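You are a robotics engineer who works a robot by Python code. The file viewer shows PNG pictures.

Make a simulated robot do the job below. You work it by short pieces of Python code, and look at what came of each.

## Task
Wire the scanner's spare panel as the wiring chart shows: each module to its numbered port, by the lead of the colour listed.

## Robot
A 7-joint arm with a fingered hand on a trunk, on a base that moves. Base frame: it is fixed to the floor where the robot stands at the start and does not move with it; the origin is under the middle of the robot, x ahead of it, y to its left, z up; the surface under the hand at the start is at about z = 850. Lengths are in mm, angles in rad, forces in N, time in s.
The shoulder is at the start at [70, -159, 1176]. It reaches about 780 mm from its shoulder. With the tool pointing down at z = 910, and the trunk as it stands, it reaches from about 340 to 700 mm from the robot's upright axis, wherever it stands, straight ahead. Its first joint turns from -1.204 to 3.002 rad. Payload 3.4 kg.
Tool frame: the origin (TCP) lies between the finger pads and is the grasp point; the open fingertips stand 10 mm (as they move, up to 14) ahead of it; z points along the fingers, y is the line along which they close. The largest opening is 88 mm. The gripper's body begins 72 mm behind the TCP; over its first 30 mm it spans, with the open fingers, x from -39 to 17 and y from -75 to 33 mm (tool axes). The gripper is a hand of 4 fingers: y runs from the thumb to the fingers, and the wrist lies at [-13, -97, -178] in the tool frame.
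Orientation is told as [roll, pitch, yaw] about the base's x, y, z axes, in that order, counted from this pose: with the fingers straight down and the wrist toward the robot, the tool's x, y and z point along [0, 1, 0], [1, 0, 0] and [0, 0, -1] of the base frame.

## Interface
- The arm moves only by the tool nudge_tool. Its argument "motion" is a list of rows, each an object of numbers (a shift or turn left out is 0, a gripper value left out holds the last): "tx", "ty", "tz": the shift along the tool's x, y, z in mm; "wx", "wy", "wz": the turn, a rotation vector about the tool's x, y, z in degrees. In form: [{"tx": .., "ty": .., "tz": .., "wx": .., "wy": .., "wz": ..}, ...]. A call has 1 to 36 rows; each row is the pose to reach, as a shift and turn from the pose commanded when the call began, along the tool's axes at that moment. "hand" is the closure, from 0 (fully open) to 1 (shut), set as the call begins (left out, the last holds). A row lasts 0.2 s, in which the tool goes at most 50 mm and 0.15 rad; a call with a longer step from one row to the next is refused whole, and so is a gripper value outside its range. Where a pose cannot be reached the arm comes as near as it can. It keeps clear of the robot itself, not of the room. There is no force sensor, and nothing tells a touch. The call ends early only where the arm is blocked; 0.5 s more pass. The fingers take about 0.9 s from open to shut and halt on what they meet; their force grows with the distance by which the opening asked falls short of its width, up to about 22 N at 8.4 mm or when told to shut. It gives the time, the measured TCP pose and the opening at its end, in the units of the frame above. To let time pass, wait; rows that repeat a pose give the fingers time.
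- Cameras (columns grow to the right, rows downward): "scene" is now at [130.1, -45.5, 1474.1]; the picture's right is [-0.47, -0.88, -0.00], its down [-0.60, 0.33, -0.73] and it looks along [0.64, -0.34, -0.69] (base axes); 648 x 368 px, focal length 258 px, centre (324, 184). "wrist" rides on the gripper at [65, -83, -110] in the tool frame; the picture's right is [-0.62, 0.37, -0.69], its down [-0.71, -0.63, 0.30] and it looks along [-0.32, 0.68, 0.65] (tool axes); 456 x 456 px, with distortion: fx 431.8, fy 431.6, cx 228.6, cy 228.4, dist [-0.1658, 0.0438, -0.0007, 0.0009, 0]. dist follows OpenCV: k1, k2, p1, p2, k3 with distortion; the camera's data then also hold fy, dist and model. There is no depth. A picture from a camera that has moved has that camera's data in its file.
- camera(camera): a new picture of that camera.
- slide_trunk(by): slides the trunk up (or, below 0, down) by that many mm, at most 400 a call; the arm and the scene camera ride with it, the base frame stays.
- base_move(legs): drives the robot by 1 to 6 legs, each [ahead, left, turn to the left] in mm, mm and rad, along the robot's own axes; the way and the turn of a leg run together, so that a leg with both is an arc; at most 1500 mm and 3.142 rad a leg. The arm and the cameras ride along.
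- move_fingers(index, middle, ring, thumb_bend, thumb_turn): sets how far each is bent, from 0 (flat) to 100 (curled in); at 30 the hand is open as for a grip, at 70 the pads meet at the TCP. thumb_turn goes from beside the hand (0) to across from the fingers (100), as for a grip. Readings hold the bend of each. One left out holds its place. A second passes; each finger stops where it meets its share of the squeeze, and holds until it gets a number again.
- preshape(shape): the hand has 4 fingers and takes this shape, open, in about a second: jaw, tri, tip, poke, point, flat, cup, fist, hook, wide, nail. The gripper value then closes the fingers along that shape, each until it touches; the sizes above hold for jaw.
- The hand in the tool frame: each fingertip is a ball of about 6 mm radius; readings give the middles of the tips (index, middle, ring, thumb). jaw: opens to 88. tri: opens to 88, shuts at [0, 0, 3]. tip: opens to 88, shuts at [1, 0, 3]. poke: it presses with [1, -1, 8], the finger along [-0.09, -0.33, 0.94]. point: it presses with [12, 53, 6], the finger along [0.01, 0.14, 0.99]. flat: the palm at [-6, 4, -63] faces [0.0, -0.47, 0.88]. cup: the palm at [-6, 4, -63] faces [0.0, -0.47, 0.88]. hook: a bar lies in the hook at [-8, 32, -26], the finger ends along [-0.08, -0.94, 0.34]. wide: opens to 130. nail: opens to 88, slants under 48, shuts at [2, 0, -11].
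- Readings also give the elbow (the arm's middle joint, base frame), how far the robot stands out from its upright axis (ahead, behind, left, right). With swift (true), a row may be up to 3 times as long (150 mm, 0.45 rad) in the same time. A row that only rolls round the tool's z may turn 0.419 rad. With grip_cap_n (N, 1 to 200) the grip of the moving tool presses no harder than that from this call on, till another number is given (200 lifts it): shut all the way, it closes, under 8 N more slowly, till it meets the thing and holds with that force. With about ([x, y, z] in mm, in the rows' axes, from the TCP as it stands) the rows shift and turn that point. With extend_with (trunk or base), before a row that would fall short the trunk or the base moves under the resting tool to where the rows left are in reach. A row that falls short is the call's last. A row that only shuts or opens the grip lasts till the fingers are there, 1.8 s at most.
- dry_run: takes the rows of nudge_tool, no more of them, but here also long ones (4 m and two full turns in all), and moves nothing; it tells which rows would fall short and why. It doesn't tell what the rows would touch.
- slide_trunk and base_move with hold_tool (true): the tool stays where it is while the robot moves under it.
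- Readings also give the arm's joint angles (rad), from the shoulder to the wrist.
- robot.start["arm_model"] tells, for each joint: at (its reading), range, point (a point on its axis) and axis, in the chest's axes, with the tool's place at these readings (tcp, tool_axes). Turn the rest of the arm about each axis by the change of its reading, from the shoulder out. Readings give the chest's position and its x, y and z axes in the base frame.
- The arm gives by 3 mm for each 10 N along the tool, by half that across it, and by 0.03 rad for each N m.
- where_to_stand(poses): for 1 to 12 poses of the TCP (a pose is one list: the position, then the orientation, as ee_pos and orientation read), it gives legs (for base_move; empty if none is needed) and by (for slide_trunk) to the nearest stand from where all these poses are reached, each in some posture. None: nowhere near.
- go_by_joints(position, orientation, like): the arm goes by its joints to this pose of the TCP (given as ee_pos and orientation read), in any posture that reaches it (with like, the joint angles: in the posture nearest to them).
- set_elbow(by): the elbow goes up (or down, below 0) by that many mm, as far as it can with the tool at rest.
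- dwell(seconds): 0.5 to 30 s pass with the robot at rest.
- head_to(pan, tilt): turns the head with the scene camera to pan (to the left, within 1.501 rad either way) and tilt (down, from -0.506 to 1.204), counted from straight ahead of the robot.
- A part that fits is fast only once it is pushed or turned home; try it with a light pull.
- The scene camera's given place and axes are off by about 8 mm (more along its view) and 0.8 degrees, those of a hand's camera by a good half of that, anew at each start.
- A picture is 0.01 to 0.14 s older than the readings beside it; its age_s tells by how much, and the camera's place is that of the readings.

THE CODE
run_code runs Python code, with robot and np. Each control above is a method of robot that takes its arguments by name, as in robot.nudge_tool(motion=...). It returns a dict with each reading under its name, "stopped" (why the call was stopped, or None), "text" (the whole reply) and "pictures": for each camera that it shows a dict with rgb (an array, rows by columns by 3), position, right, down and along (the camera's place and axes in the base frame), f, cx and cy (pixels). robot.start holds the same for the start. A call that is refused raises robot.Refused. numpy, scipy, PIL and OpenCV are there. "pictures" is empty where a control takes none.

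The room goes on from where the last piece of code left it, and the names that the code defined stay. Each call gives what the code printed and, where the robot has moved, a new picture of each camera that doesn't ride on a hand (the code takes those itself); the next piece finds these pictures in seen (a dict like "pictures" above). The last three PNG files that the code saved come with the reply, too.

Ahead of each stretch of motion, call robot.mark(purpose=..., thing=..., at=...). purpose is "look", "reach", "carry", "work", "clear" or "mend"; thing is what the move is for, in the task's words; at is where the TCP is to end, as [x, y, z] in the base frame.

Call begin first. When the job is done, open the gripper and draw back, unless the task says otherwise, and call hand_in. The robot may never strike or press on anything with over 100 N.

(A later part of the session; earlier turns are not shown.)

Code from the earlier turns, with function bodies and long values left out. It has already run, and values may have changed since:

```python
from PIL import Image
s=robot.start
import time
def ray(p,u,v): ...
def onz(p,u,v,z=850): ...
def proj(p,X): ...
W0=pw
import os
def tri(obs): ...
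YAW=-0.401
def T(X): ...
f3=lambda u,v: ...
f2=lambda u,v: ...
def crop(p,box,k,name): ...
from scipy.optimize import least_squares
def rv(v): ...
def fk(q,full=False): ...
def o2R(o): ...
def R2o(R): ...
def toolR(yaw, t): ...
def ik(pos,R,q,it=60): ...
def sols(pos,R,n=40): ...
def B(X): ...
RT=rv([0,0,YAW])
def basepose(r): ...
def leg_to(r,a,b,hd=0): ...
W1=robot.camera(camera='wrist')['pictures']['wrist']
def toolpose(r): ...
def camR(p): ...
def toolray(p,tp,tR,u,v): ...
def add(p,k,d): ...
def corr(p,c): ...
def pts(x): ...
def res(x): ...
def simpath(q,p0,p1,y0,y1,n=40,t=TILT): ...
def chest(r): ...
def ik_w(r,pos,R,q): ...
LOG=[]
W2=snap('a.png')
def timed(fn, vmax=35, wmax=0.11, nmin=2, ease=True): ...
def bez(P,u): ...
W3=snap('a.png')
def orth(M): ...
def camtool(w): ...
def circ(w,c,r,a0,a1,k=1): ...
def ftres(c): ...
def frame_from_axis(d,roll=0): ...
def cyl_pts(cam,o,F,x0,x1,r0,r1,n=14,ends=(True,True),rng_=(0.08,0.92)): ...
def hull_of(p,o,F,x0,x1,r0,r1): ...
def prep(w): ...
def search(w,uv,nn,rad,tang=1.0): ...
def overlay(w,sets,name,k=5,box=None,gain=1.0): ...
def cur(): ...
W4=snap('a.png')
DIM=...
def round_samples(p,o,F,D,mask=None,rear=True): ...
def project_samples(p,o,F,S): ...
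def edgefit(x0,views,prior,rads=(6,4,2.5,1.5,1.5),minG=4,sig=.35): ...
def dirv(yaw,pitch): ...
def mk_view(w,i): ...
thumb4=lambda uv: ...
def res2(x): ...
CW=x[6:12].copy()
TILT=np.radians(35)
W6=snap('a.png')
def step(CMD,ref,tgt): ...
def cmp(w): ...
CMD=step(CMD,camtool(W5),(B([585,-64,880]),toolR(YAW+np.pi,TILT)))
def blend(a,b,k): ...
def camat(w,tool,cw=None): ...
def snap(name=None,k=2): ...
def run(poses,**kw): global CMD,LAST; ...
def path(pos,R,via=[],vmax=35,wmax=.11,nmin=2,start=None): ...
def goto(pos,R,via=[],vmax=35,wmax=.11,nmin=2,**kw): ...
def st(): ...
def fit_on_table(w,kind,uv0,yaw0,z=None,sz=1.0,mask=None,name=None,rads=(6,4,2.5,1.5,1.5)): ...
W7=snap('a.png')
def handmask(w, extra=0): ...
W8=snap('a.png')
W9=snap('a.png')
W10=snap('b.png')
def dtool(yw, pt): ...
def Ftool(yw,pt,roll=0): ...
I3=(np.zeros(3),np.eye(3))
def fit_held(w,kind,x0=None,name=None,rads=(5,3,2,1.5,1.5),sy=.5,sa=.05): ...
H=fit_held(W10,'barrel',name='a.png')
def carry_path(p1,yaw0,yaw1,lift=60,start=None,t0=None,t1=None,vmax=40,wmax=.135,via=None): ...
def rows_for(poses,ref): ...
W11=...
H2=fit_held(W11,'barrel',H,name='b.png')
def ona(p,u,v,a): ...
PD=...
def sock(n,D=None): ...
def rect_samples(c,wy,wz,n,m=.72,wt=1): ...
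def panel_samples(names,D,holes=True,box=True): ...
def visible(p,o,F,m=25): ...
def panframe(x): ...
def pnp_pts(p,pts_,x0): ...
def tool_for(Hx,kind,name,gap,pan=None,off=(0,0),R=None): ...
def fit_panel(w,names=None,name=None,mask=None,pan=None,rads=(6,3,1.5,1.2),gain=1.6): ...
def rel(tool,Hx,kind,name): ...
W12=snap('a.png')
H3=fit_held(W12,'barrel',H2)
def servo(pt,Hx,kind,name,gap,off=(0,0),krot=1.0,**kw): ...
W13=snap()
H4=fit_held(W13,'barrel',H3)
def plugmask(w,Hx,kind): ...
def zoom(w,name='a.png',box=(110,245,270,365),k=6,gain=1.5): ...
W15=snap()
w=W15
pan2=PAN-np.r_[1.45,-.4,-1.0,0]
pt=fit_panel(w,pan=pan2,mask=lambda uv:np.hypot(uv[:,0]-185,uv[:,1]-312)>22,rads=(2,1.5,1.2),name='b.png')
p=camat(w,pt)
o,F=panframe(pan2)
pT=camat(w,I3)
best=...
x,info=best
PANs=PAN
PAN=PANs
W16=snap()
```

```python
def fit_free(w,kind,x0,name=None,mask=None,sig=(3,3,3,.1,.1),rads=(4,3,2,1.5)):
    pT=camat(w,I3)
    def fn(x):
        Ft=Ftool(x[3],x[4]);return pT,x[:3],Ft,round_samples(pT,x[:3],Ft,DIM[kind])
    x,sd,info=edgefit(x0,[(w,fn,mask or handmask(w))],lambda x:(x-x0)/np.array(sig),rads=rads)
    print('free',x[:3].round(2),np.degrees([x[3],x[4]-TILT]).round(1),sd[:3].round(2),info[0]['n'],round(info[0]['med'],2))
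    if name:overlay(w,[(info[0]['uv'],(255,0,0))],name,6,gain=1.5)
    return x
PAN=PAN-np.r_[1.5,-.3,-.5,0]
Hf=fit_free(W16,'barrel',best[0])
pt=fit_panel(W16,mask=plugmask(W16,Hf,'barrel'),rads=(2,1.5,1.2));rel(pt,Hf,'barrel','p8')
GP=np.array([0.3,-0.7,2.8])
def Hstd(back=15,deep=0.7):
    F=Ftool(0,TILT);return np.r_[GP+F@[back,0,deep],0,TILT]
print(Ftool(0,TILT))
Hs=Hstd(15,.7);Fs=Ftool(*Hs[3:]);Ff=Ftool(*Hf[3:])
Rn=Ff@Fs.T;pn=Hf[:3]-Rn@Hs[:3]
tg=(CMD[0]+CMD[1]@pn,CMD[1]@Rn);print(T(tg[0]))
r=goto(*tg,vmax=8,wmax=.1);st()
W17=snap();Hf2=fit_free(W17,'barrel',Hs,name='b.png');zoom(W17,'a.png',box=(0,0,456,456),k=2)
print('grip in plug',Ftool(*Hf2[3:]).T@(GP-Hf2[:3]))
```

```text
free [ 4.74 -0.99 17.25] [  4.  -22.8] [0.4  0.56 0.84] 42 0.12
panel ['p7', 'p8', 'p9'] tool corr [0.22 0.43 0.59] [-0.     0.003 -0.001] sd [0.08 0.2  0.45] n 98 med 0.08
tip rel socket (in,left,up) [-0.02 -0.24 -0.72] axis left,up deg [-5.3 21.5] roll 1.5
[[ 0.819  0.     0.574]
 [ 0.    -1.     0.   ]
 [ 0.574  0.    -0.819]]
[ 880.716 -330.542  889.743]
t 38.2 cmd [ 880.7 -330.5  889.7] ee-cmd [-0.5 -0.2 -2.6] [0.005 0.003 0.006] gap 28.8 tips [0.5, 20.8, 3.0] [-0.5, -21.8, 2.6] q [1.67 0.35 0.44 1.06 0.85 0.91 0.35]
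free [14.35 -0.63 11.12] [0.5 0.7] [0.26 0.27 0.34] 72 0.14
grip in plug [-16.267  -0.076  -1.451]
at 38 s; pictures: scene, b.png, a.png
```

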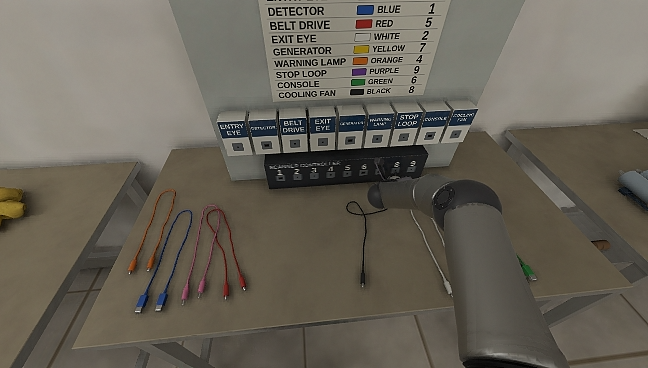

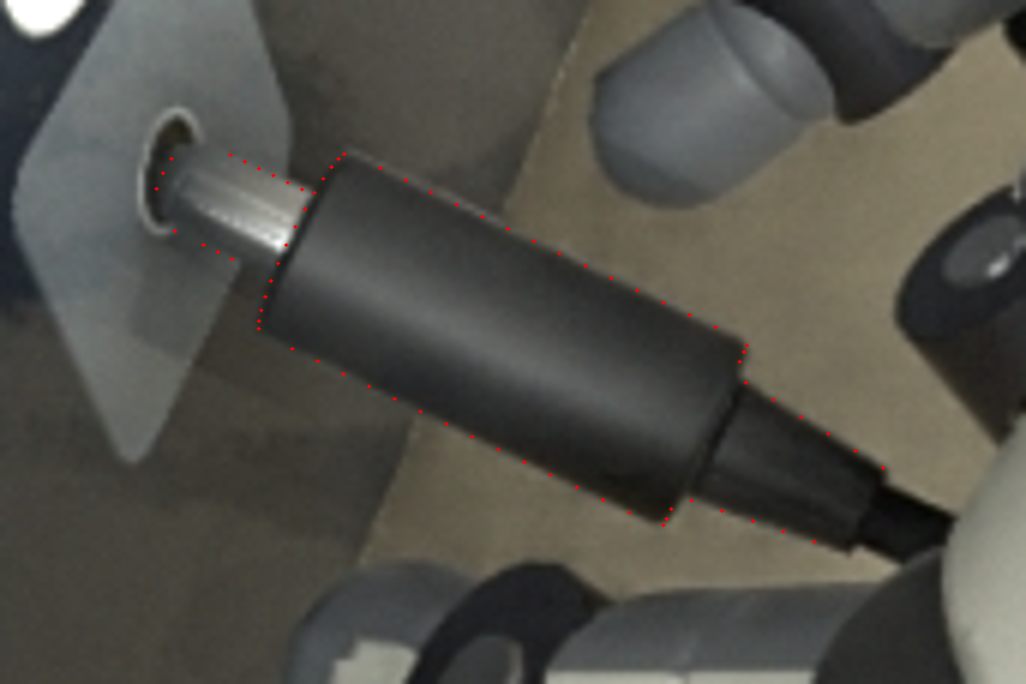

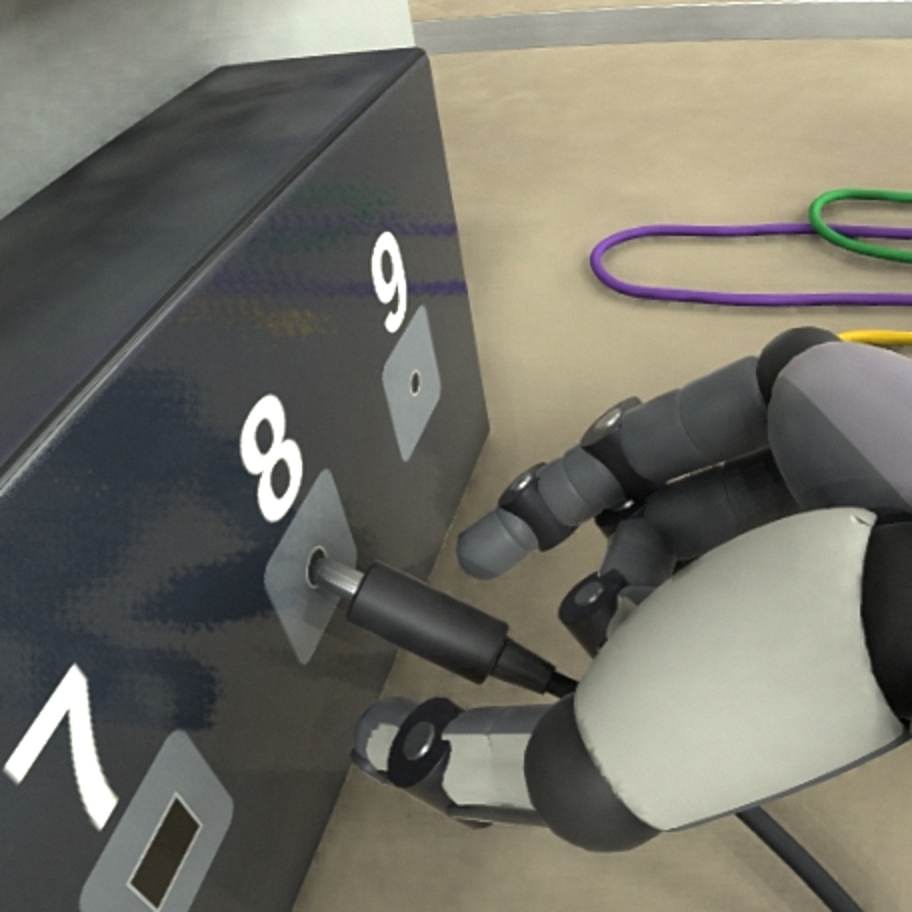

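```python
PD.update(uw=7.3,uh=3.5)
o,F=panframe(PAN)
# USB hole size
pt17=fit_panel(W17,mask=plugmask(W17,Hf2,'barrel'),rads=(5,3,1.5,1.2));rel(pt17,Hf2,'barrel','p8')
p=camat(W17,pt17)
def onface(p,u,v):
    oo,dd=ray(p,u,v);o,F=panframe(PAN);oo=F.T@(oo-o);dd=F.T@dd;return oo-dd*oo[0]/dd[0]
print([ (onface(p,*f2(*uv))-sock('p7')).round(1) for uv in [(178,795),(201,825),(153,906),(130,874)]])
print('br',onface(p,*f2(489,432)),'tr',onface(p,*f2(427,52)))
pt16=W16['ptool']
def mkv(w,tool):
    p=camat(w,tool)
    def fn(x):
        D=dict(DIM['barrel']);D.update(rb=x[5],lb=x[6],rp=x[7],lp=x[8],rs0=x[9],rs1=x[10])
        oo=o+F@(sock('p8')+x[:3]);Fq=F@frame_from_axis(dirv(x[3],x[4]))
        return p,oo,Fq,round_samples(p,oo,Fq,D)
    return fn
Fq=F.T@pt17[1]@Ftool(*Hf2[3:]);oq=F.T@(pt17[0]+pt17[1]@Hf2[:3]-o)-sock('p8')
x0=np.r_[oq,np.arctan2(Fq[1,0],Fq[0,0]),np.arcsin(Fq[2,0]),5.9,26,2.75,9.2,3.85,2.55]
x,sd,info=edgefit(x0,[(W16,mkv(W16,pt16),handmask(W16)),(W17,mkv(W17,pt17),handmask(W17))],lambda x:(x-x0)/np.array([5,5,5,.2,.2,.5,2,.3,.5,.5,.5]),rads=(2.5,2,1.5,1.5))
print(x0,x,sd,[(i['n'],i['med']) for i in info],sep='\n')
print('tip',x[:3]+dirv(x[3],x[4])*9.2)
overlay(W16,[(info[0]['uv'],(255,0,0))],'a.png',7,gain=1.5);overlay(W17,[(info[1]['uv'],(255,0,0))],'b.png',7,gain=1.5)
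```

```text
panel ['p7', 'p8', 'p9'] tool corr [-0.43  1.02  0.3 ] [0.    0.005 0.001] sd [0.1  0.09 0.15] n 101 med 0.08
tip rel socket (in,left,up) [ 0.06 -0.08 -0.63] axis left,up deg [-5.6 20.7] roll 1.8
[array([ 0. , -6.9,  3.8]), array([ 0. , -6.8, -5.5]), array([ 0. ,  6.9, -3.7]), array([0. , 5.9, 5.1])]
br [   0.    -259.25     1.485] tr [   0.    -259.413  109.215]
[-8.473  0.817 -3.952 -0.105  0.369  5.9   26.     2.75   9.2    3.85   2.55 ]
[-8.505  0.882 -3.755 -0.103  0.377  5.852 26.135  2.68   9.145  3.804  2.539]
[0.122 0.278 0.423 0.012 0.019 0.022 0.074 0.054 0.214 0.161 0.165]
[(42, 0.12224399488944307), (72, 0.1246799303311355)]
tip [ 0.004  0.006 -0.371]
at 38 s; pictures: a.png, b.png
```

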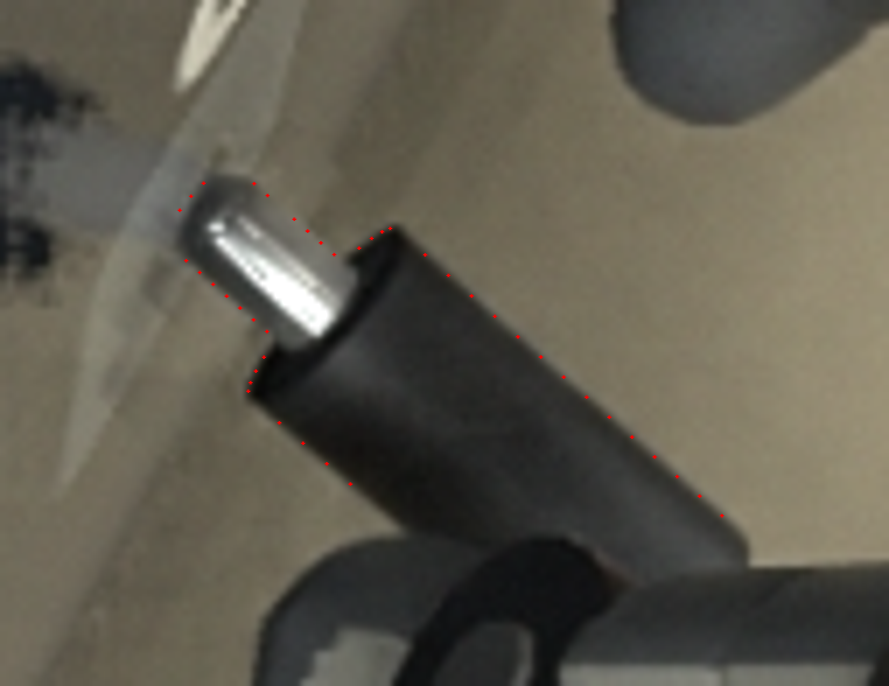

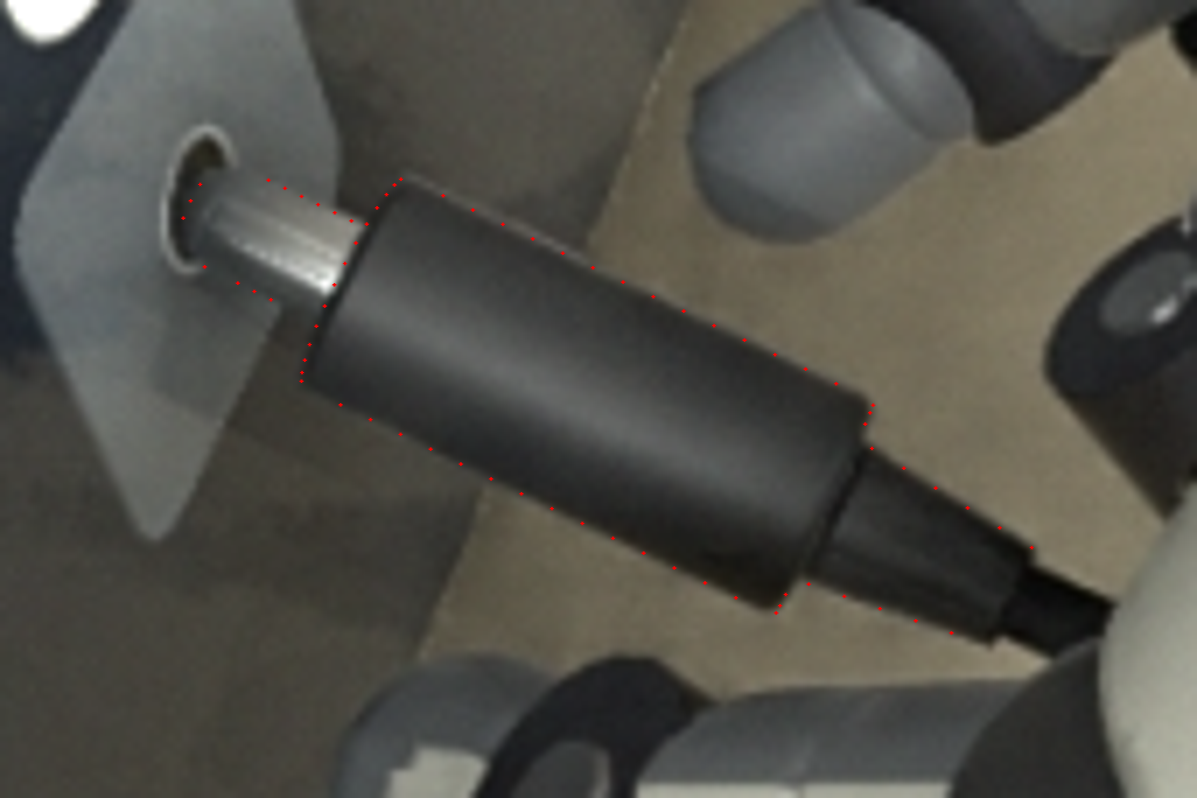

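```python
r=run([CMD]*4,hand=1.0,grip_cap_n=200);st()
W18=snap();H6=fit_held(W18,'barrel',Hf2,name='b.png')
pt=fit_panel(W18,mask=plugmask(W18,H6,'barrel'),rads=(4,2,1.5,1.2));rel(pt,H6,'barrel','p8');zoom(W18,box=(120,240,300,370))
```

```text
t 40.9 cmd [ 880.7 -330.5  889.7] ee-cmd [-0.1  0.3 -2.7] [0.004 0.003 0.004] gap 4.6 tips [1.6, 2.9, 1.4] [-2.9, -2.5, -0.4] q [1.67 0.34 0.44 1.06 0.85 0.91 0.35]
held [14.89  0.54 12.42] yaw,pitch deg [ 0.5 -2.5] sd [0.51 0.85 1.22] [2.1 3.7] grip in plug [-19.5  -0.1   1.7] n 12 med 0.52
panel ['p7', 'p8', 'p9'] tool corr [-0.28  1.22  0.08] [0.    0.006 0.001] sd [0.1  0.1  0.15] n 97 med 0.07
tip rel socket (in,left,up) [ 1.42 -0.97 -0.72] axis left,up deg [-5.6 23.6] roll 1.8
at 41 s; pictures: scene, b.png, a.png
```

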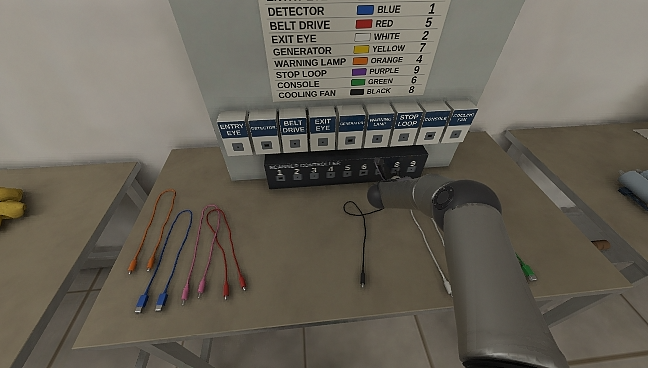

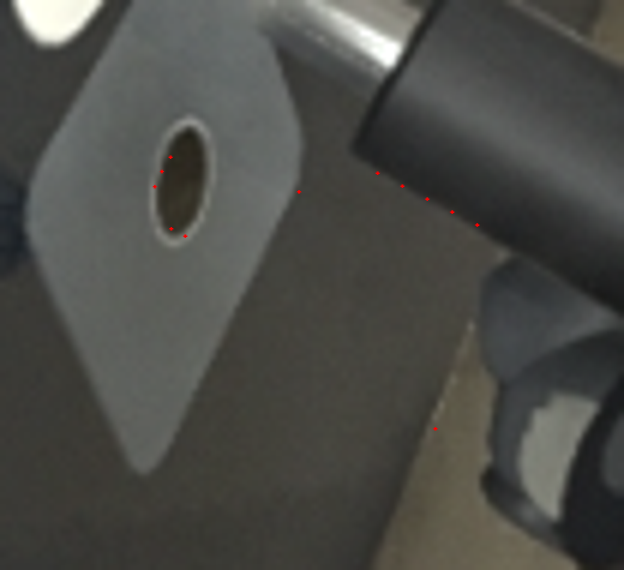

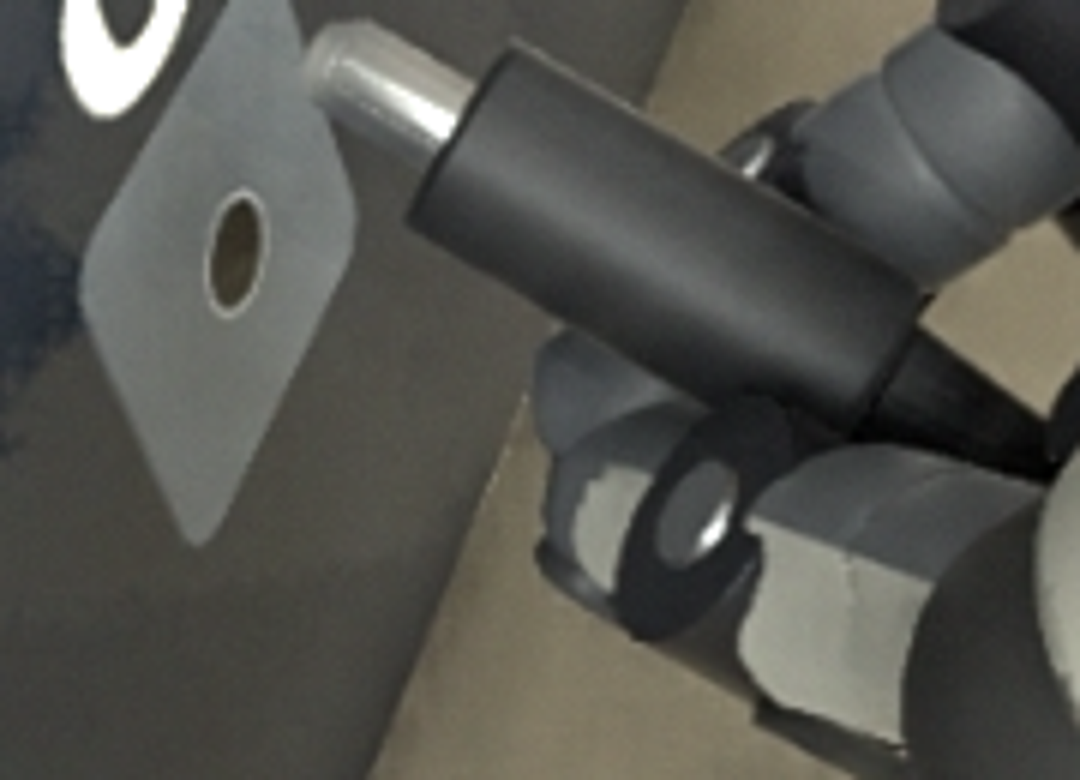

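```python
W19=snap();zoom(W19,'a.png',box=(0,0,456,456),k=2)
for i,w in enumerate(LOG):
    r_=w['r'];print(i,r_['t'],r_['shape'],r_['finger_gap'],r_['fingertips'][0],r_['fingertips'][3],r_['bend'])
ims=[np.clip(w['rgb']*1.3,0,255).astype(np.uint8)[210:456,130:330] for w in (W6,W7,W8,W9,W10,W12,W16,W19)]
Image.fromarray(np.vstack([np.hstack(ims[:4]),np.hstack(ims[4:])])).resize((1600,984),Image.BICUBIC).save('b.png')
```

```text
0 11.1 nail 85.9 [-0.5, 47.7, 2.2] [-0.5, -49.5, 1.4] [31.0, 93.0, 95.0, 30.0, 97.0]
1 12.6 nail 32.9 [1.1, 20.5, -11.0] [1.3, -23.1, -11.9] [66.0, 93.0, 95.0, 43.0, 100.0]
2 14.2 nail 35.3 [0.7, 24.6, -11.2] [0.9, -24.7, -10.8] [62.0, 93.0, 95.0, 42.0, 100.0]
3 15.5 nail 35.3 [0.7, 24.6, -11.2] [0.9, -24.7, -10.8] [62.0, 93.0, 95.0, 42.0, 100.0]
4 17.9 tip 82.1 [0.4, 49.5, 1.6] [0.5, -49.0, 2.1] [31.0, 93.0, 95.0, 34.0, 96.0]
5 19.3 tip 28.9 [-0.2, 18.7, 3.6] [-0.3, -20.1, 2.2] [58.0, 93.0, 95.0, 57.0, 100.0]
6 20.4 tip 31.5 [-0.2, 20.4, 3.2] [1.6, -22.2, 2.0] [57.0, 93.0, 95.0, 55.0, 100.0]
7 21.2 tip 17.5 [-0.2, 15.6, 3.6] [1.3, -14.9, 1.6] [61.0, 93.0, 95.0, 62.0, 100.0]
8 22.9 tip 7.0 [1.1, 7.7, 3.3] [1.6, -11.3, 2.4] [68.0, 99.0, 100.0, 65.0, 100.0]
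9 28.6 tip 6.0 [0.3, 7.3, 2.8] [0.0, -9.4, 1.9] [69.0, 100.0, 100.0, 66.0, 100.0]
10 30.1 tip 5.9 [0.7, 8.2, 4.4] [0.8, -10.5, 2.3] [67.0, 100.0, 100.0, 66.0, 100.0]
11 32.8 tip 5.9 [0.7, 8.2, 4.4] [0.8, -10.5, 2.3] [67.0, 100.0, 100.0, 66.0, 100.0]
12 35.1 tip 2.5 [2.3, 3.0, 2.9] [0.8, -6.7, 2.0] [71.0, 98.0, 100.0, 68.0, 100.0]
13 35.1 tip 2.5 [2.3, 3.0, 2.9] [0.8, -6.7, 2.0] [71.0, 98.0, 100.0, 68.0, 100.0]
14 36.3 tip 28.8 [0.5, 20.8, 3.0] [-0.5, -21.8, 2.6] [56.0, 93.0, 95.0, 58.0, 100.0]
15 38.2 tip 28.8 [0.5, 20.8, 3.0] [-0.5, -21.8, 2.6] [56.0, 93.0, 95.0, 58.0, 100.0]
16 40.9 tip 4.6 [1.6, 2.9, 1.4] [-2.9, -2.5, -0.4] [72.0, 100.0, 100.0, 69.0, 100.0]
17 40.9 tip 4.6 [1.6, 2.9, 1.4] [-2.9, -2.5, -0.4] [72.0, 100.0, 100.0, 69.0, 100.0]
at 41 s; pictures: a.png, b.png
```

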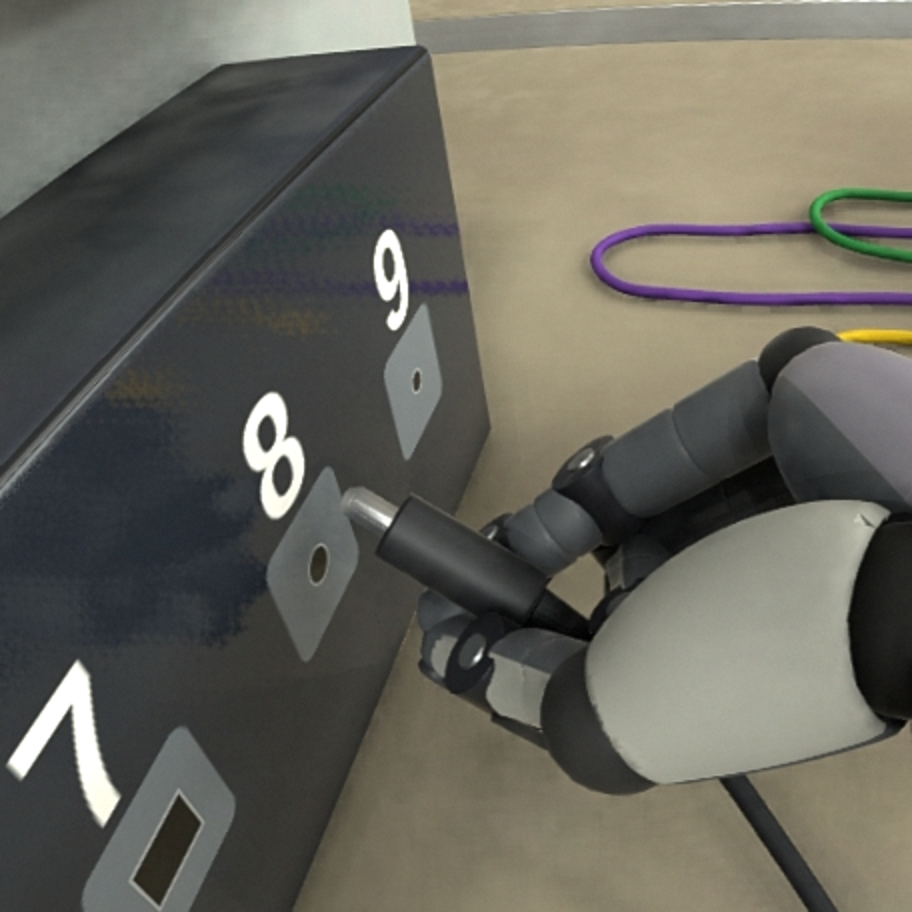

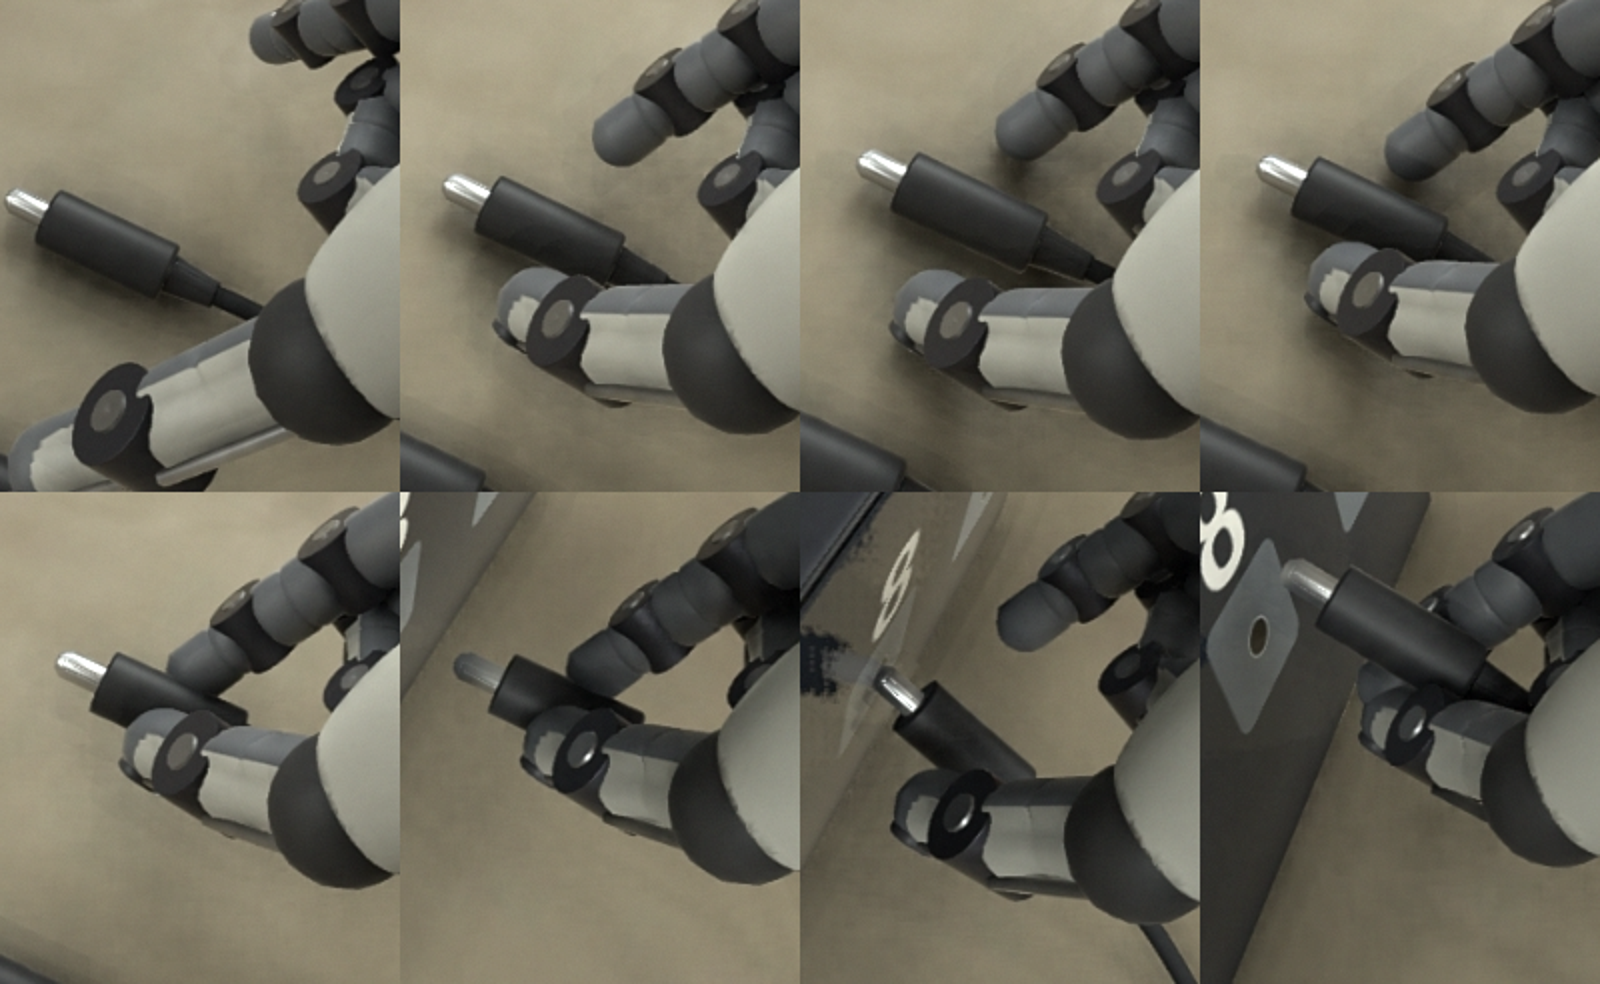

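```python
def ballfit(w,c,r_,a0,a1):
    c=np.array(c,float)
    for rad in (4,2.5,1.5):
        a=np.radians(np.linspace(a0,a1,30));nn=np.c_[np.cos(a),np.sin(a)];d,g=search(w,c+r_*nn,nn,rad);P=c+(r_+d)[:,None]*nn;ok=g>4
        so=least_squares(lambda x:(np.linalg.norm(P[ok]-x[:2],axis=1)-x[2]),np.r_[c,r_],loss='cauchy',f_scale=.3);c,r_=so.x[:2],so.x[2]
    return c,r_,P[ok][np.abs(so.fun)<.8]
BALL=[];tiles=[]
for w,i,c,r_,a0,a1 in [(W6,0,(268,228),13.5,95,250),(W2,0,(267,231),13.5,95,250),(W7,0,(241,277),15,60,230),(W8,0,(243,274),15,60,230),(W16,0,(244,274),15,60,175),(W9,0,(238,285),15,70,230),(W4,0,(272,258),16,30,100),
    (W7,3,(198,364),20,200,300),(W8,3,(197,365),20,200,300),(W16,3,(197,369),20,200,290),(W4,3,(223,368),22,215,360),(W6,3,(160,450),23,170,250)]:
    c,r_,P=ballfit(w,c,r_,a0,a1);BALL.append((w,i,P));print(i,c.round(1),round(r_,1),len(P),w['r']['fingertips'][i])
    u,v=int(c[0]),min(int(c[1]),420);overlay(w,[(P,(255,0,0)),(c[None],(0,255,0))],'t.png',5,box=[u-35,v-35,u+35,v+35],gain=1.4);tiles.append(np.array(Image.open('t.png')))
os.remove('t.png')
Image.fromarray(np.vstack([np.hstack(tiles[i:i+4]) for i in (0,4,8)])).save('a.png')
```

```text
0 [267.4 228.4] 13.3 30 [0.4, 49.5, 1.6]
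0 [265.7 230.7] 12.9 29 [-0.5, 47.7, 2.2]
0 [240.4 278.1] 14.9 30 [-0.2, 18.7, 3.6]
0 [241.9 275.2] 14.9 29 [-0.2, 20.4, 3.2]
0 [242.3 275. ] 14.6 30 [0.5, 20.8, 3.0]
0 [236.7 285.3] 15.0 30 [-0.2, 15.6, 3.6]
0 [271.4 258. ] 16.8 30 [0.7, 24.6, -11.2]
3 [199.6 365.8] 22.7 30 [-0.3, -20.1, 2.2]
3 [198.  366.7] 22.4 30 [1.6, -22.2, 2.0]
3 [198.9 370.9] 23.1 29 [-0.5, -21.8, 2.6]
3 [223.3 368.2] 22.9 30 [0.9, -24.7, -10.8]
3 [273.5 607.9] 216.3 3 [0.5, -49.0, 2.1]
at 41 s; pictures: a.png
```

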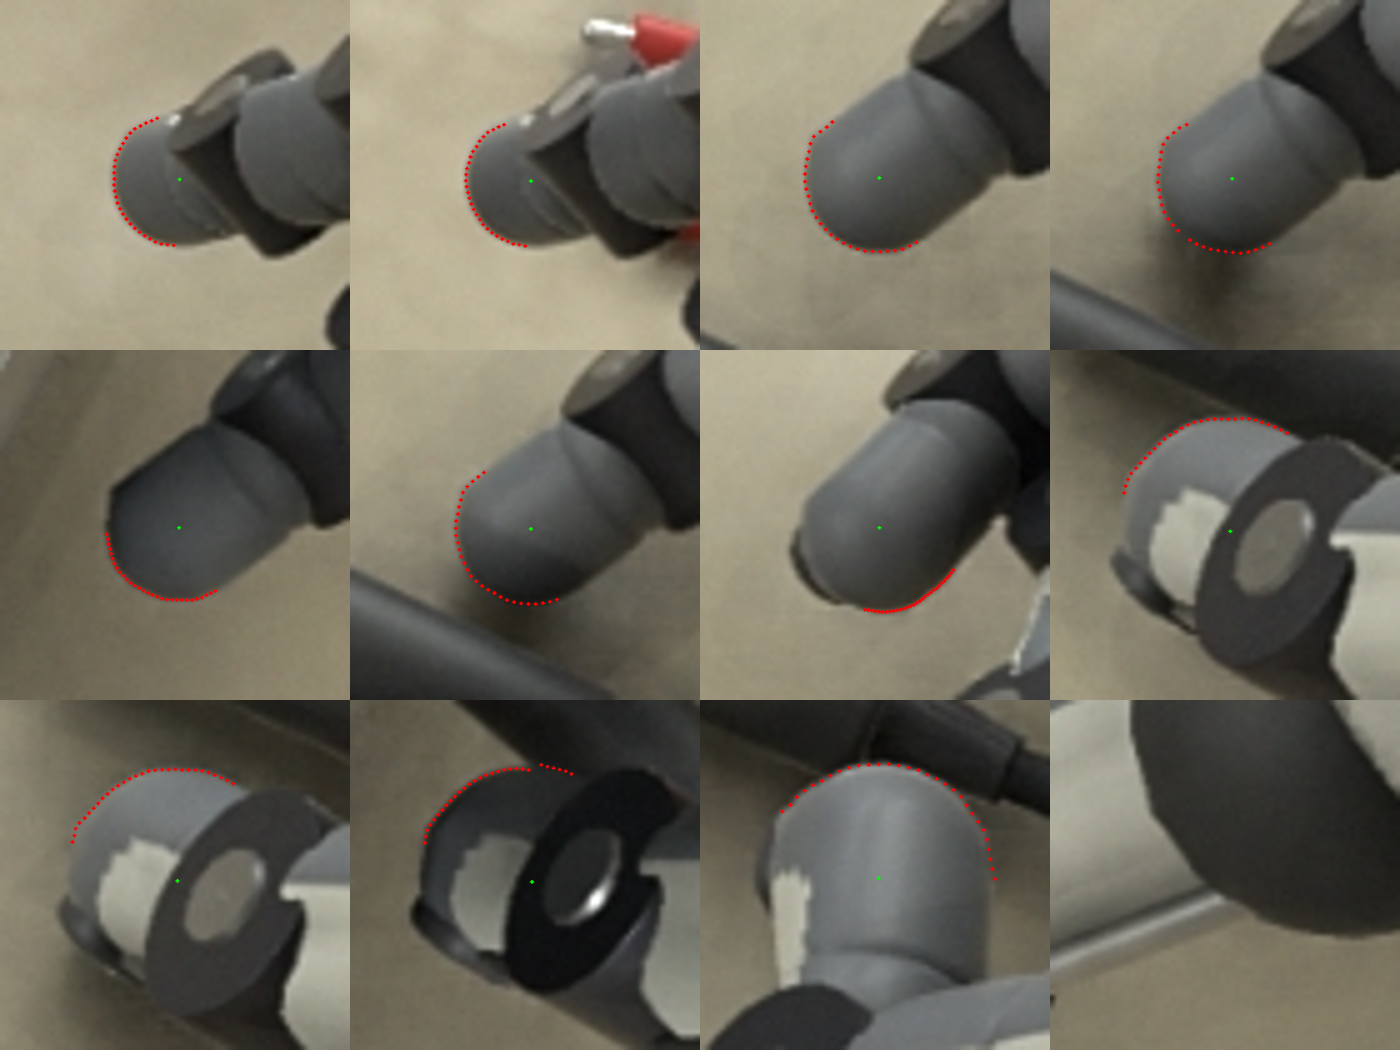

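```python
BALL=BALL[:11]
def collect(w,tool,names,mask=None,rad=1.5):
    o,F=panframe(PAN);p=camat(w,tool);S=panel_samples(names,PD);uv,nn=project_samples(p,o,F,S);d,g=search(w,uv,nn,rad);ok=g>5
    if mask is not None:ok&=mask(uv)
    return dict(w=w,names=names,t=uv+nn*d[:,None],nn=nn,ok=ok)
PD.update(uw=6.6,uh=4.3,wm=13.8,hhm=13.1)
COL=[]
for w in (W0,W1):
    w['r']=s if w is W0 else None
W0['tool']=(camtool(W0)[0]-B([0.6,1.4,-1.2]),camtool(W0)[1]);W1['tool']=(camtool(W1)[0]-B([0.6,1.4,-1.2]),camtool(W1)[1])
pt=fit_panel(W0,['p2','p3','p4','p5','p6','p7','m5','m6','m7'],rads=(4,2.5,1.5,1.2),name='a.png',gain=1.2);COL.append(collect(W0,pt,['p2','p3','p4','p5','p6','p7','m5','m6','m7']))
pt=fit_panel(W1,['p9','m9'],rads=(4,2.5,1.5,1.2),name='b.png',gain=1.2);COL.append(collect(W1,pt,['p9','m9']))
for w,Hx in [(W11,H2),(W12,H3),(W13,H4),(W16,Hf),(W17,Hf2),(W19,None)]:
    mk=plugmask(w,Hx,'barrel') if Hx is not None else (lambda uv:np.hypot(uv[:,0]-176,uv[:,1]-252)>12)
    names=visible(camat(w,w['tool']),*panframe(PAN))
    pt=fit_panel(w,names,mask=mk,rads=(3,2,1.5,1.2));COL.append(collect(w,pt,names,mk))
```

```text
panel ['p2', 'p3', 'p4', 'p5', 'p6', 'p7', 'm5', 'm6', 'm7'] tool corr [-3.37 -2.65  2.06] [0.002 0.003 0.003] sd [0.69 0.57 0.67] n 371 med 0.18
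panel ['p9', 'm9'] tool corr [-1.74 -0.53  1.37] [-0.003  0.003  0.003] sd [1.25 1.19 0.88] n 81 med 0.27
panel ['p8', 'p9'] tool corr [-0.98  0.09  0.42] [-0.001  0.001  0.002] sd [0.28 0.22 0.36] n 76 med 0.07
panel ['p7', 'p8', 'p9'] tool corr [-0.07 -0.31 -0.23] [-0.002  0.003  0.002] sd [0.07 0.09 0.23] n 119 med 0.07
panel ['p7', 'p8', 'p9'] tool corr [-0.05 -0.06 -0.6 ] [-0.     0.003 -0.   ] sd [0.06 0.12 0.29] n 114 med 0.08
panel ['p7', 'p8', 'p9'] tool corr [0.22 0.42 0.61] [ 0.     0.003 -0.001] sd [0.07 0.19 0.45] n 101 med 0.1
panel ['p7', 'p8', 'p9'] tool corr [-0.42  1.02  0.3 ] [0.    0.005 0.   ] sd [0.11 0.1  0.16] n 106 med 0.07
panel ['p7', 'p8', 'p9'] tool corr [-0.21  1.17 -0.01] [-0.     0.006  0.001] sd [0.11 0.1  0.16] n 113 med 0.09
at 41 s; pictures: a.png, b.png
```

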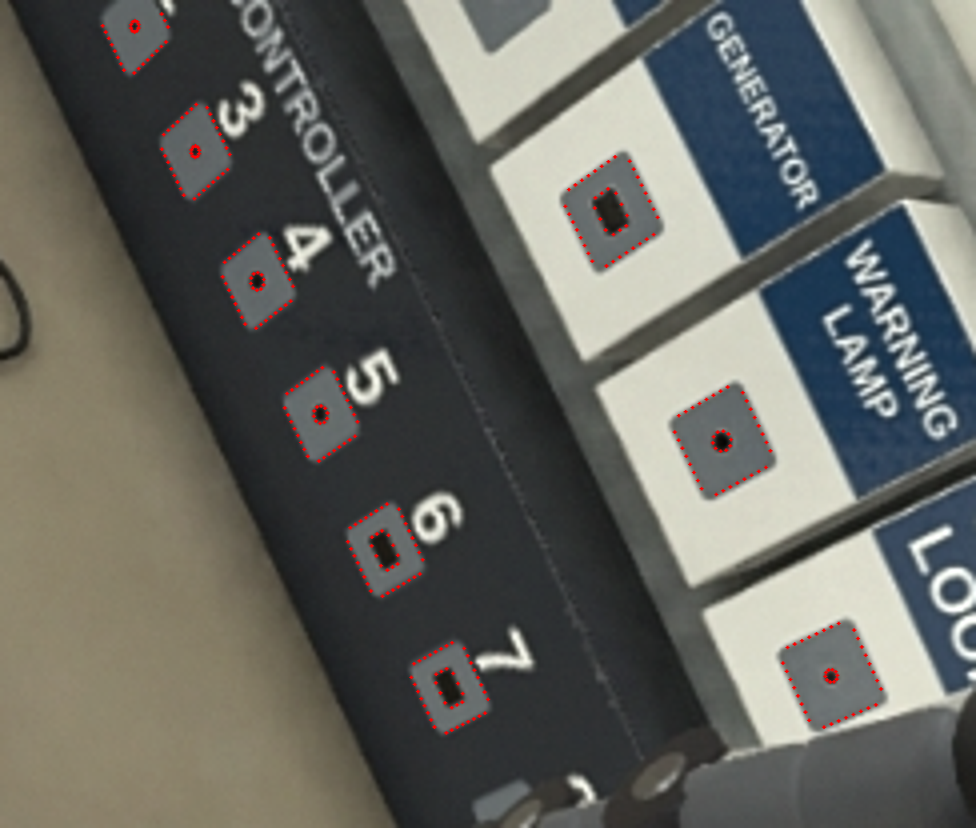

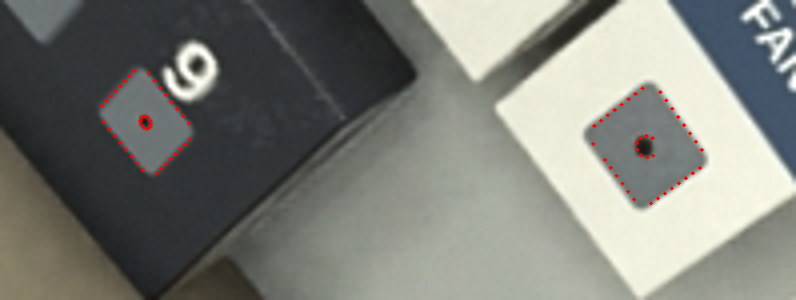

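```python
pk=['sp','sm','hm','dm','wp','hh','wm','hhm','rbar','rjack','uw','uh']
def joint(COL,BALL,fixscale=False):
    nP=len(pk);x0=np.r_[CW,PAN,[PD[k] for k in pk],5.6,7.4,np.zeros(6*len(COL)),np.zeros(3*len(BALL))]
    def f(x):
        cw=x[:6];o,F=panframe(x[6:10]);D=dict(PD);D.update(zip(pk,x[10:10+nP]));rr=x[10+nP:12+nP];k=12+nP;e=[]
        for c in COL:
            z=x[k:k+6];k+=6;w=c['w'];p=camat(w,(w['tool'][0]+RT@z[:3],rv(RT@z[3:])@w['tool'][1]),cw)
            P=np.array([q_[0] for q_ in panel_samples(c['names'],D)]);d=((proj(p,o+P@F.T)-c['t'])*c['nn']).sum(1)[c['ok']]/.25
            e+=[np.sign(d)*np.sqrt(2*np.log1p(d*d/2)),z/np.array([.9,.9,.9,.0025,.0025,.0025])]
        for w,i,P in BALL:
            z=x[k:k+3];k+=3;p=camat(w,I3,cw);X=np.array(w['r']['fingertips'][i])+z-p['position']
            if 'brays%d'%i not in w:
                pp=dict(p);pp['right'],pp['down'],pp['along']=np.eye(3);w['brays%d'%i]=np.array([ray(pp,*uv)[1] for uv in P[::3]])
            dd=w['brays%d'%i]@camR(p).T
            e+=[(np.linalg.norm(np.cross(dd,X),axis=1)-rr[i//3])/.15,z/np.array([.6,.9,.6])]
        e+=[cw[:3]/3.5,cw[3:]/.007,[(D['sp']-54.57)/.25,(D['sm']-80.7)/.35,D['dm']/3]]
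        return np.concatenate(e)
    so=least_squares(f,x0,x_scale='jac',max_nfev=25);x=so.x;sd=np.sqrt(np.diag(np.linalg.inv(so.jac.T@so.jac)))
    print('CW',x[:6].round(4),sd[:6].round(4));print('PAN',x[6:10].round(4),sd[6:10].round(4));print({k:(round(a,2),round(b,2)) for k,a,b in zip(pk,x[10:],sd[10:])},'radii',x[10+nP:12+nP])
    print(x[12+nP:12+nP+6*len(COL)].reshape(-1,6));return x
t0=time.time();xj=joint(COL,BALL);print(time.time()-t0,CW)
print('camera in tool old/new',camat(W3,I3)['position'],camat(W3,I3,xj[:6])['position'])
```

```text
CW [-6.075 -2.059 -1.305  0.005  0.004 -0.006] [0.31  0.362 1.142 0.001 0.002 0.002]
PAN [ 905.663 -167.749  851.432   -0.   ] [0.619 0.842 0.931 0.002]
{'sp': (np.float64(54.13), np.float64(0.1)), 'sm': (np.float64(80.17), np.float64(0.14)), 'hm': (np.float64(182.2), np.float64(0.31)), 'dm': (np.float64(0.08), np.float64(0.51)), 'wp': (np.float64(13.68), np.float64(0.03)), 'hh': (np.float64(12.86), np.float64(0.04)), 'wm': (np.float64(14.49), np.float64(0.05)), 'hhm': (np.float64(13.88), np.float64(0.05)), 'rbar': (np.float64(2.81), np.float64(0.04)), 'rjack': (np.float64(1.76), np.float64(0.04)), 'uw': (np.float64(6.56), np.float64(0.02)), 'uh': (np.float64(4.13), np.float64(0.05))} radii [5.734 7.028]
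[[-0.314 -0.651 -0.378  0.     0.002 -0.001]
 [-0.951  0.067  0.513 -0.     0.001  0.002]
 [ 0.001 -0.268 -0.2   -0.001 -0.002 -0.   ]
 [ 0.063 -0.494 -0.224 -0.002 -0.     0.001]
 [-0.02  -0.268 -0.588  0.     0.    -0.001]
 [ 0.202  0.163  0.437  0.001  0.001 -0.001]
 [ 0.447  0.63   0.332 -0.     0.001 -0.   ]
 [ 0.605  0.819  0.112 -0.     0.002  0.   ]]
42.9937744140625 [-5.5   -2.273 -0.218  0.002  0.002 -0.006]
camera in tool old/new [  70.106  -83.737 -107.025] [  70.663  -84.826 -107.272]
at 41 s; pictures: none, as the robot has not moved
```

```python
CW=xj[:6].copy();k_=54.05/54.13
PD.update({k:v*k_ for k,v in zip(pk,xj[10:])});PD.update(dm=0.,rbar=3.05,rjack=2.0)
PAN=xj[6:10].copy();PAN[3]=0
sc=54.05/54.6
DIM['barrel'].update(rb=5.87*sc,lb=26.1*sc,rp=2.72,lp=9.15*sc,rs0=3.8*sc,rs1=2.54*sc)
print(DIM,PD)
def balls(w):
    p=camat(w,I3);ft=np.array(w['r']['fingertips']);return ft[0],ft[3]
for n,w,Hx in [('W10',W10,H),('W11',W11,H2),('W12',W12,H3),('W13',W13,H4),('W17',W17,Hf2)]:
    x0=Hx.copy();x0[:3]+=np.array([.43,-.55,-.72])*2.5
    x=fit_free(w,'barrel',x0,sig=(3,3,3,.05,.05),rads=(3,2,1.5,1.5));F=Ftool(*x[3:]);a,b=balls(w)
    print(n,'index',(F.T@(a-x[:3])).round(1),'thumb',(F.T@(b-x[:3])).round(1))
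for n,w,uv in [('W4',W4,(326,616)),('W6',W6,(312,640)),('W7',W7,(350,626)),('W8',W8,(366,604))]:
    if 'tool' not in w:w['tool']=blend((B([586.6,-65.4,866.6]),camtool(w)[1]),toolpose(w['r']),.4)
    x=fit_on_table(w,'barrel',f2(*uv),np.pi,z=857,sz=4,mask=handmask(w))
    a,b=balls(w);print(n,'tips z',(w['tool'][0]+w['tool'][1]@a)[2]-x[2],(w['tool'][0]+w['tool'][1]@b)[2]-x[2])
x=fit_free(W19,'barrel',np.r_[Hs[:3]+[6,0,-12],0,TILT-.1],sig=(8,8,8,.3,.3),rads=(10,8,6,4,3,2,1.5),name='a.png',mask=lambda uv:uv[:,1]<306)
```

```text
{'barrel': {'rb': 5.810869963369963, 'lb': 25.837087912087913, 'rp': 2.72, 'lp': 9.05782967032967, 'rs0': 3.7617216117216112, 'rs1': 2.5144139194139195, 'ls': 11}, 'jack': {'rb': 6.8, 'lb': 26, 'rp': 1.75, 'lp': 14, 'rs0': 4.3, 'rs1': 3.0, 'ls': 11}} {'sp': np.float64(54.04801836452249), 'hp': 49.7, 'sm': np.float64(80.04885850705547), 'hm': np.float64(181.93351695445358), 'dm': 0.0, 'wp': np.float64(13.66097119665421), 'hh': np.float64(12.844561838333075), 'wm': np.float64(14.466806972531812), 'hhm': np.float64(13.860476715352261), 'cw': 261.0, 'ch': 108.0, 'rbar': 3.05, 'rjack': 2.0, 'uw': np.float64(6.550583303774588), 'uh': np.float64(4.124975447359049)}
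free [12.26 -3.23 11.24] [-1.1 -0.1] [0.47 0.67 0.98] 35 0.11
W10 index [-13.9 -10.7   0.1] thumb [-13.7   8.3   1.2]
free [11.52 -3.29 12.39] [-2.4 -2.3] [0.4  0.56 0.83] 39 0.08
W11 index [-15. -10.   2.] thumb [-15.1   6.7   2.6]
free [11.38 -2.38 13.33] [-1.3 -1. ] [0.42 0.6  0.89] 37 0.12
W12 index [-14.1 -10.3   1.4] thumb [-14.8   8.5   3.2]
free [11.49 -2.28 13.3 ] [-0.8 -1.4] [0.41 0.58 0.86] 38 0.12
W13 index [-14.1 -10.3   1.5] thumb [-14.9   8.4   3.3]
free [15.47 -2.12  9.5 ] [0.5 0.7] [0.24 0.25 0.3 ] 72 0.13
W17 index [-15.8 -23.1  -3.5] thumb [-17.2  19.5  -3.7]
plug [561.255 -68.417 857.114   3.145  -0.001] n 62 med 0.12
W4 tips z 18.49112613359125 18.249245773983375
plug [557.063 -68.995 856.366   3.146  -0.005] n 70 med 0.13
W6 tips z 20.486758948534998 21.072710698248216
plug [557.396 -69.08  856.464   3.147  -0.001] n 54 med 0.13
W7 tips z 9.22481698384422 10.29870421044916
plug [556.526 -68.148 854.837   3.157   0.001] n 65 med 0.24
W8 tips z 0.8841168477257497 2.882538725370523
free [21.41  1.6   1.37] [  2.3 -23. ] [1.07 2.3  2.85] 23 0.34
at 41 s; pictures: a.png
```

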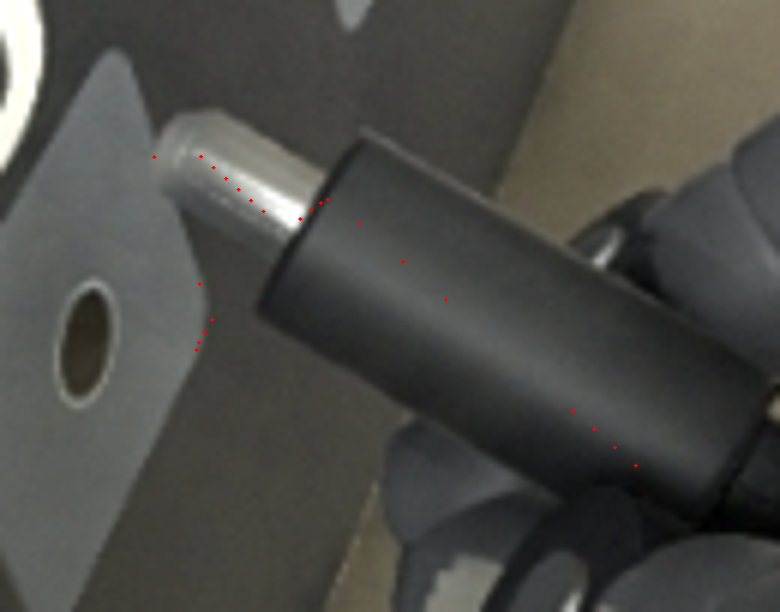

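```python
ZT=850.7;ZP=856.5
robot.mark(purpose='mend',thing='black lead, first plug',at=B([825,-310,863]).tolist())
R=toolR(YAW,TILT)
r=goto(B([825,-310,863]),R,via=[B([835,-320,890])],vmax=18,wmax=.08);st()
W20=snap('b.png')
r=run([CMD],hand=0.62);st()
W21=snap('a.png')
```

```text
t 42.9 cmd [ 825. -310.  863.] ee-cmd [ 0.3  0.  -0.9] [ 0.005  0.001 -0.   ] gap 1.6 tips [4.8, 3.2, 1.9] [-1.3, -2.4, 1.3] q [ 1.79  0.39  0.44  1.27  1.12  0.91 -0.08]
t 44.1 cmd [ 825. -310.  863.] ee-cmd [ 0.1 -0.4 -1. ] [ 0.007  0.004 -0.001] gap 32.6 tips [0.0, 22.1, 3.6] [-0.2, -22.4, 1.8] q [ 1.79  0.39  0.44  1.27  1.12  0.91 -0.08]
at 44 s; pictures: scene, b.png, a.png
```

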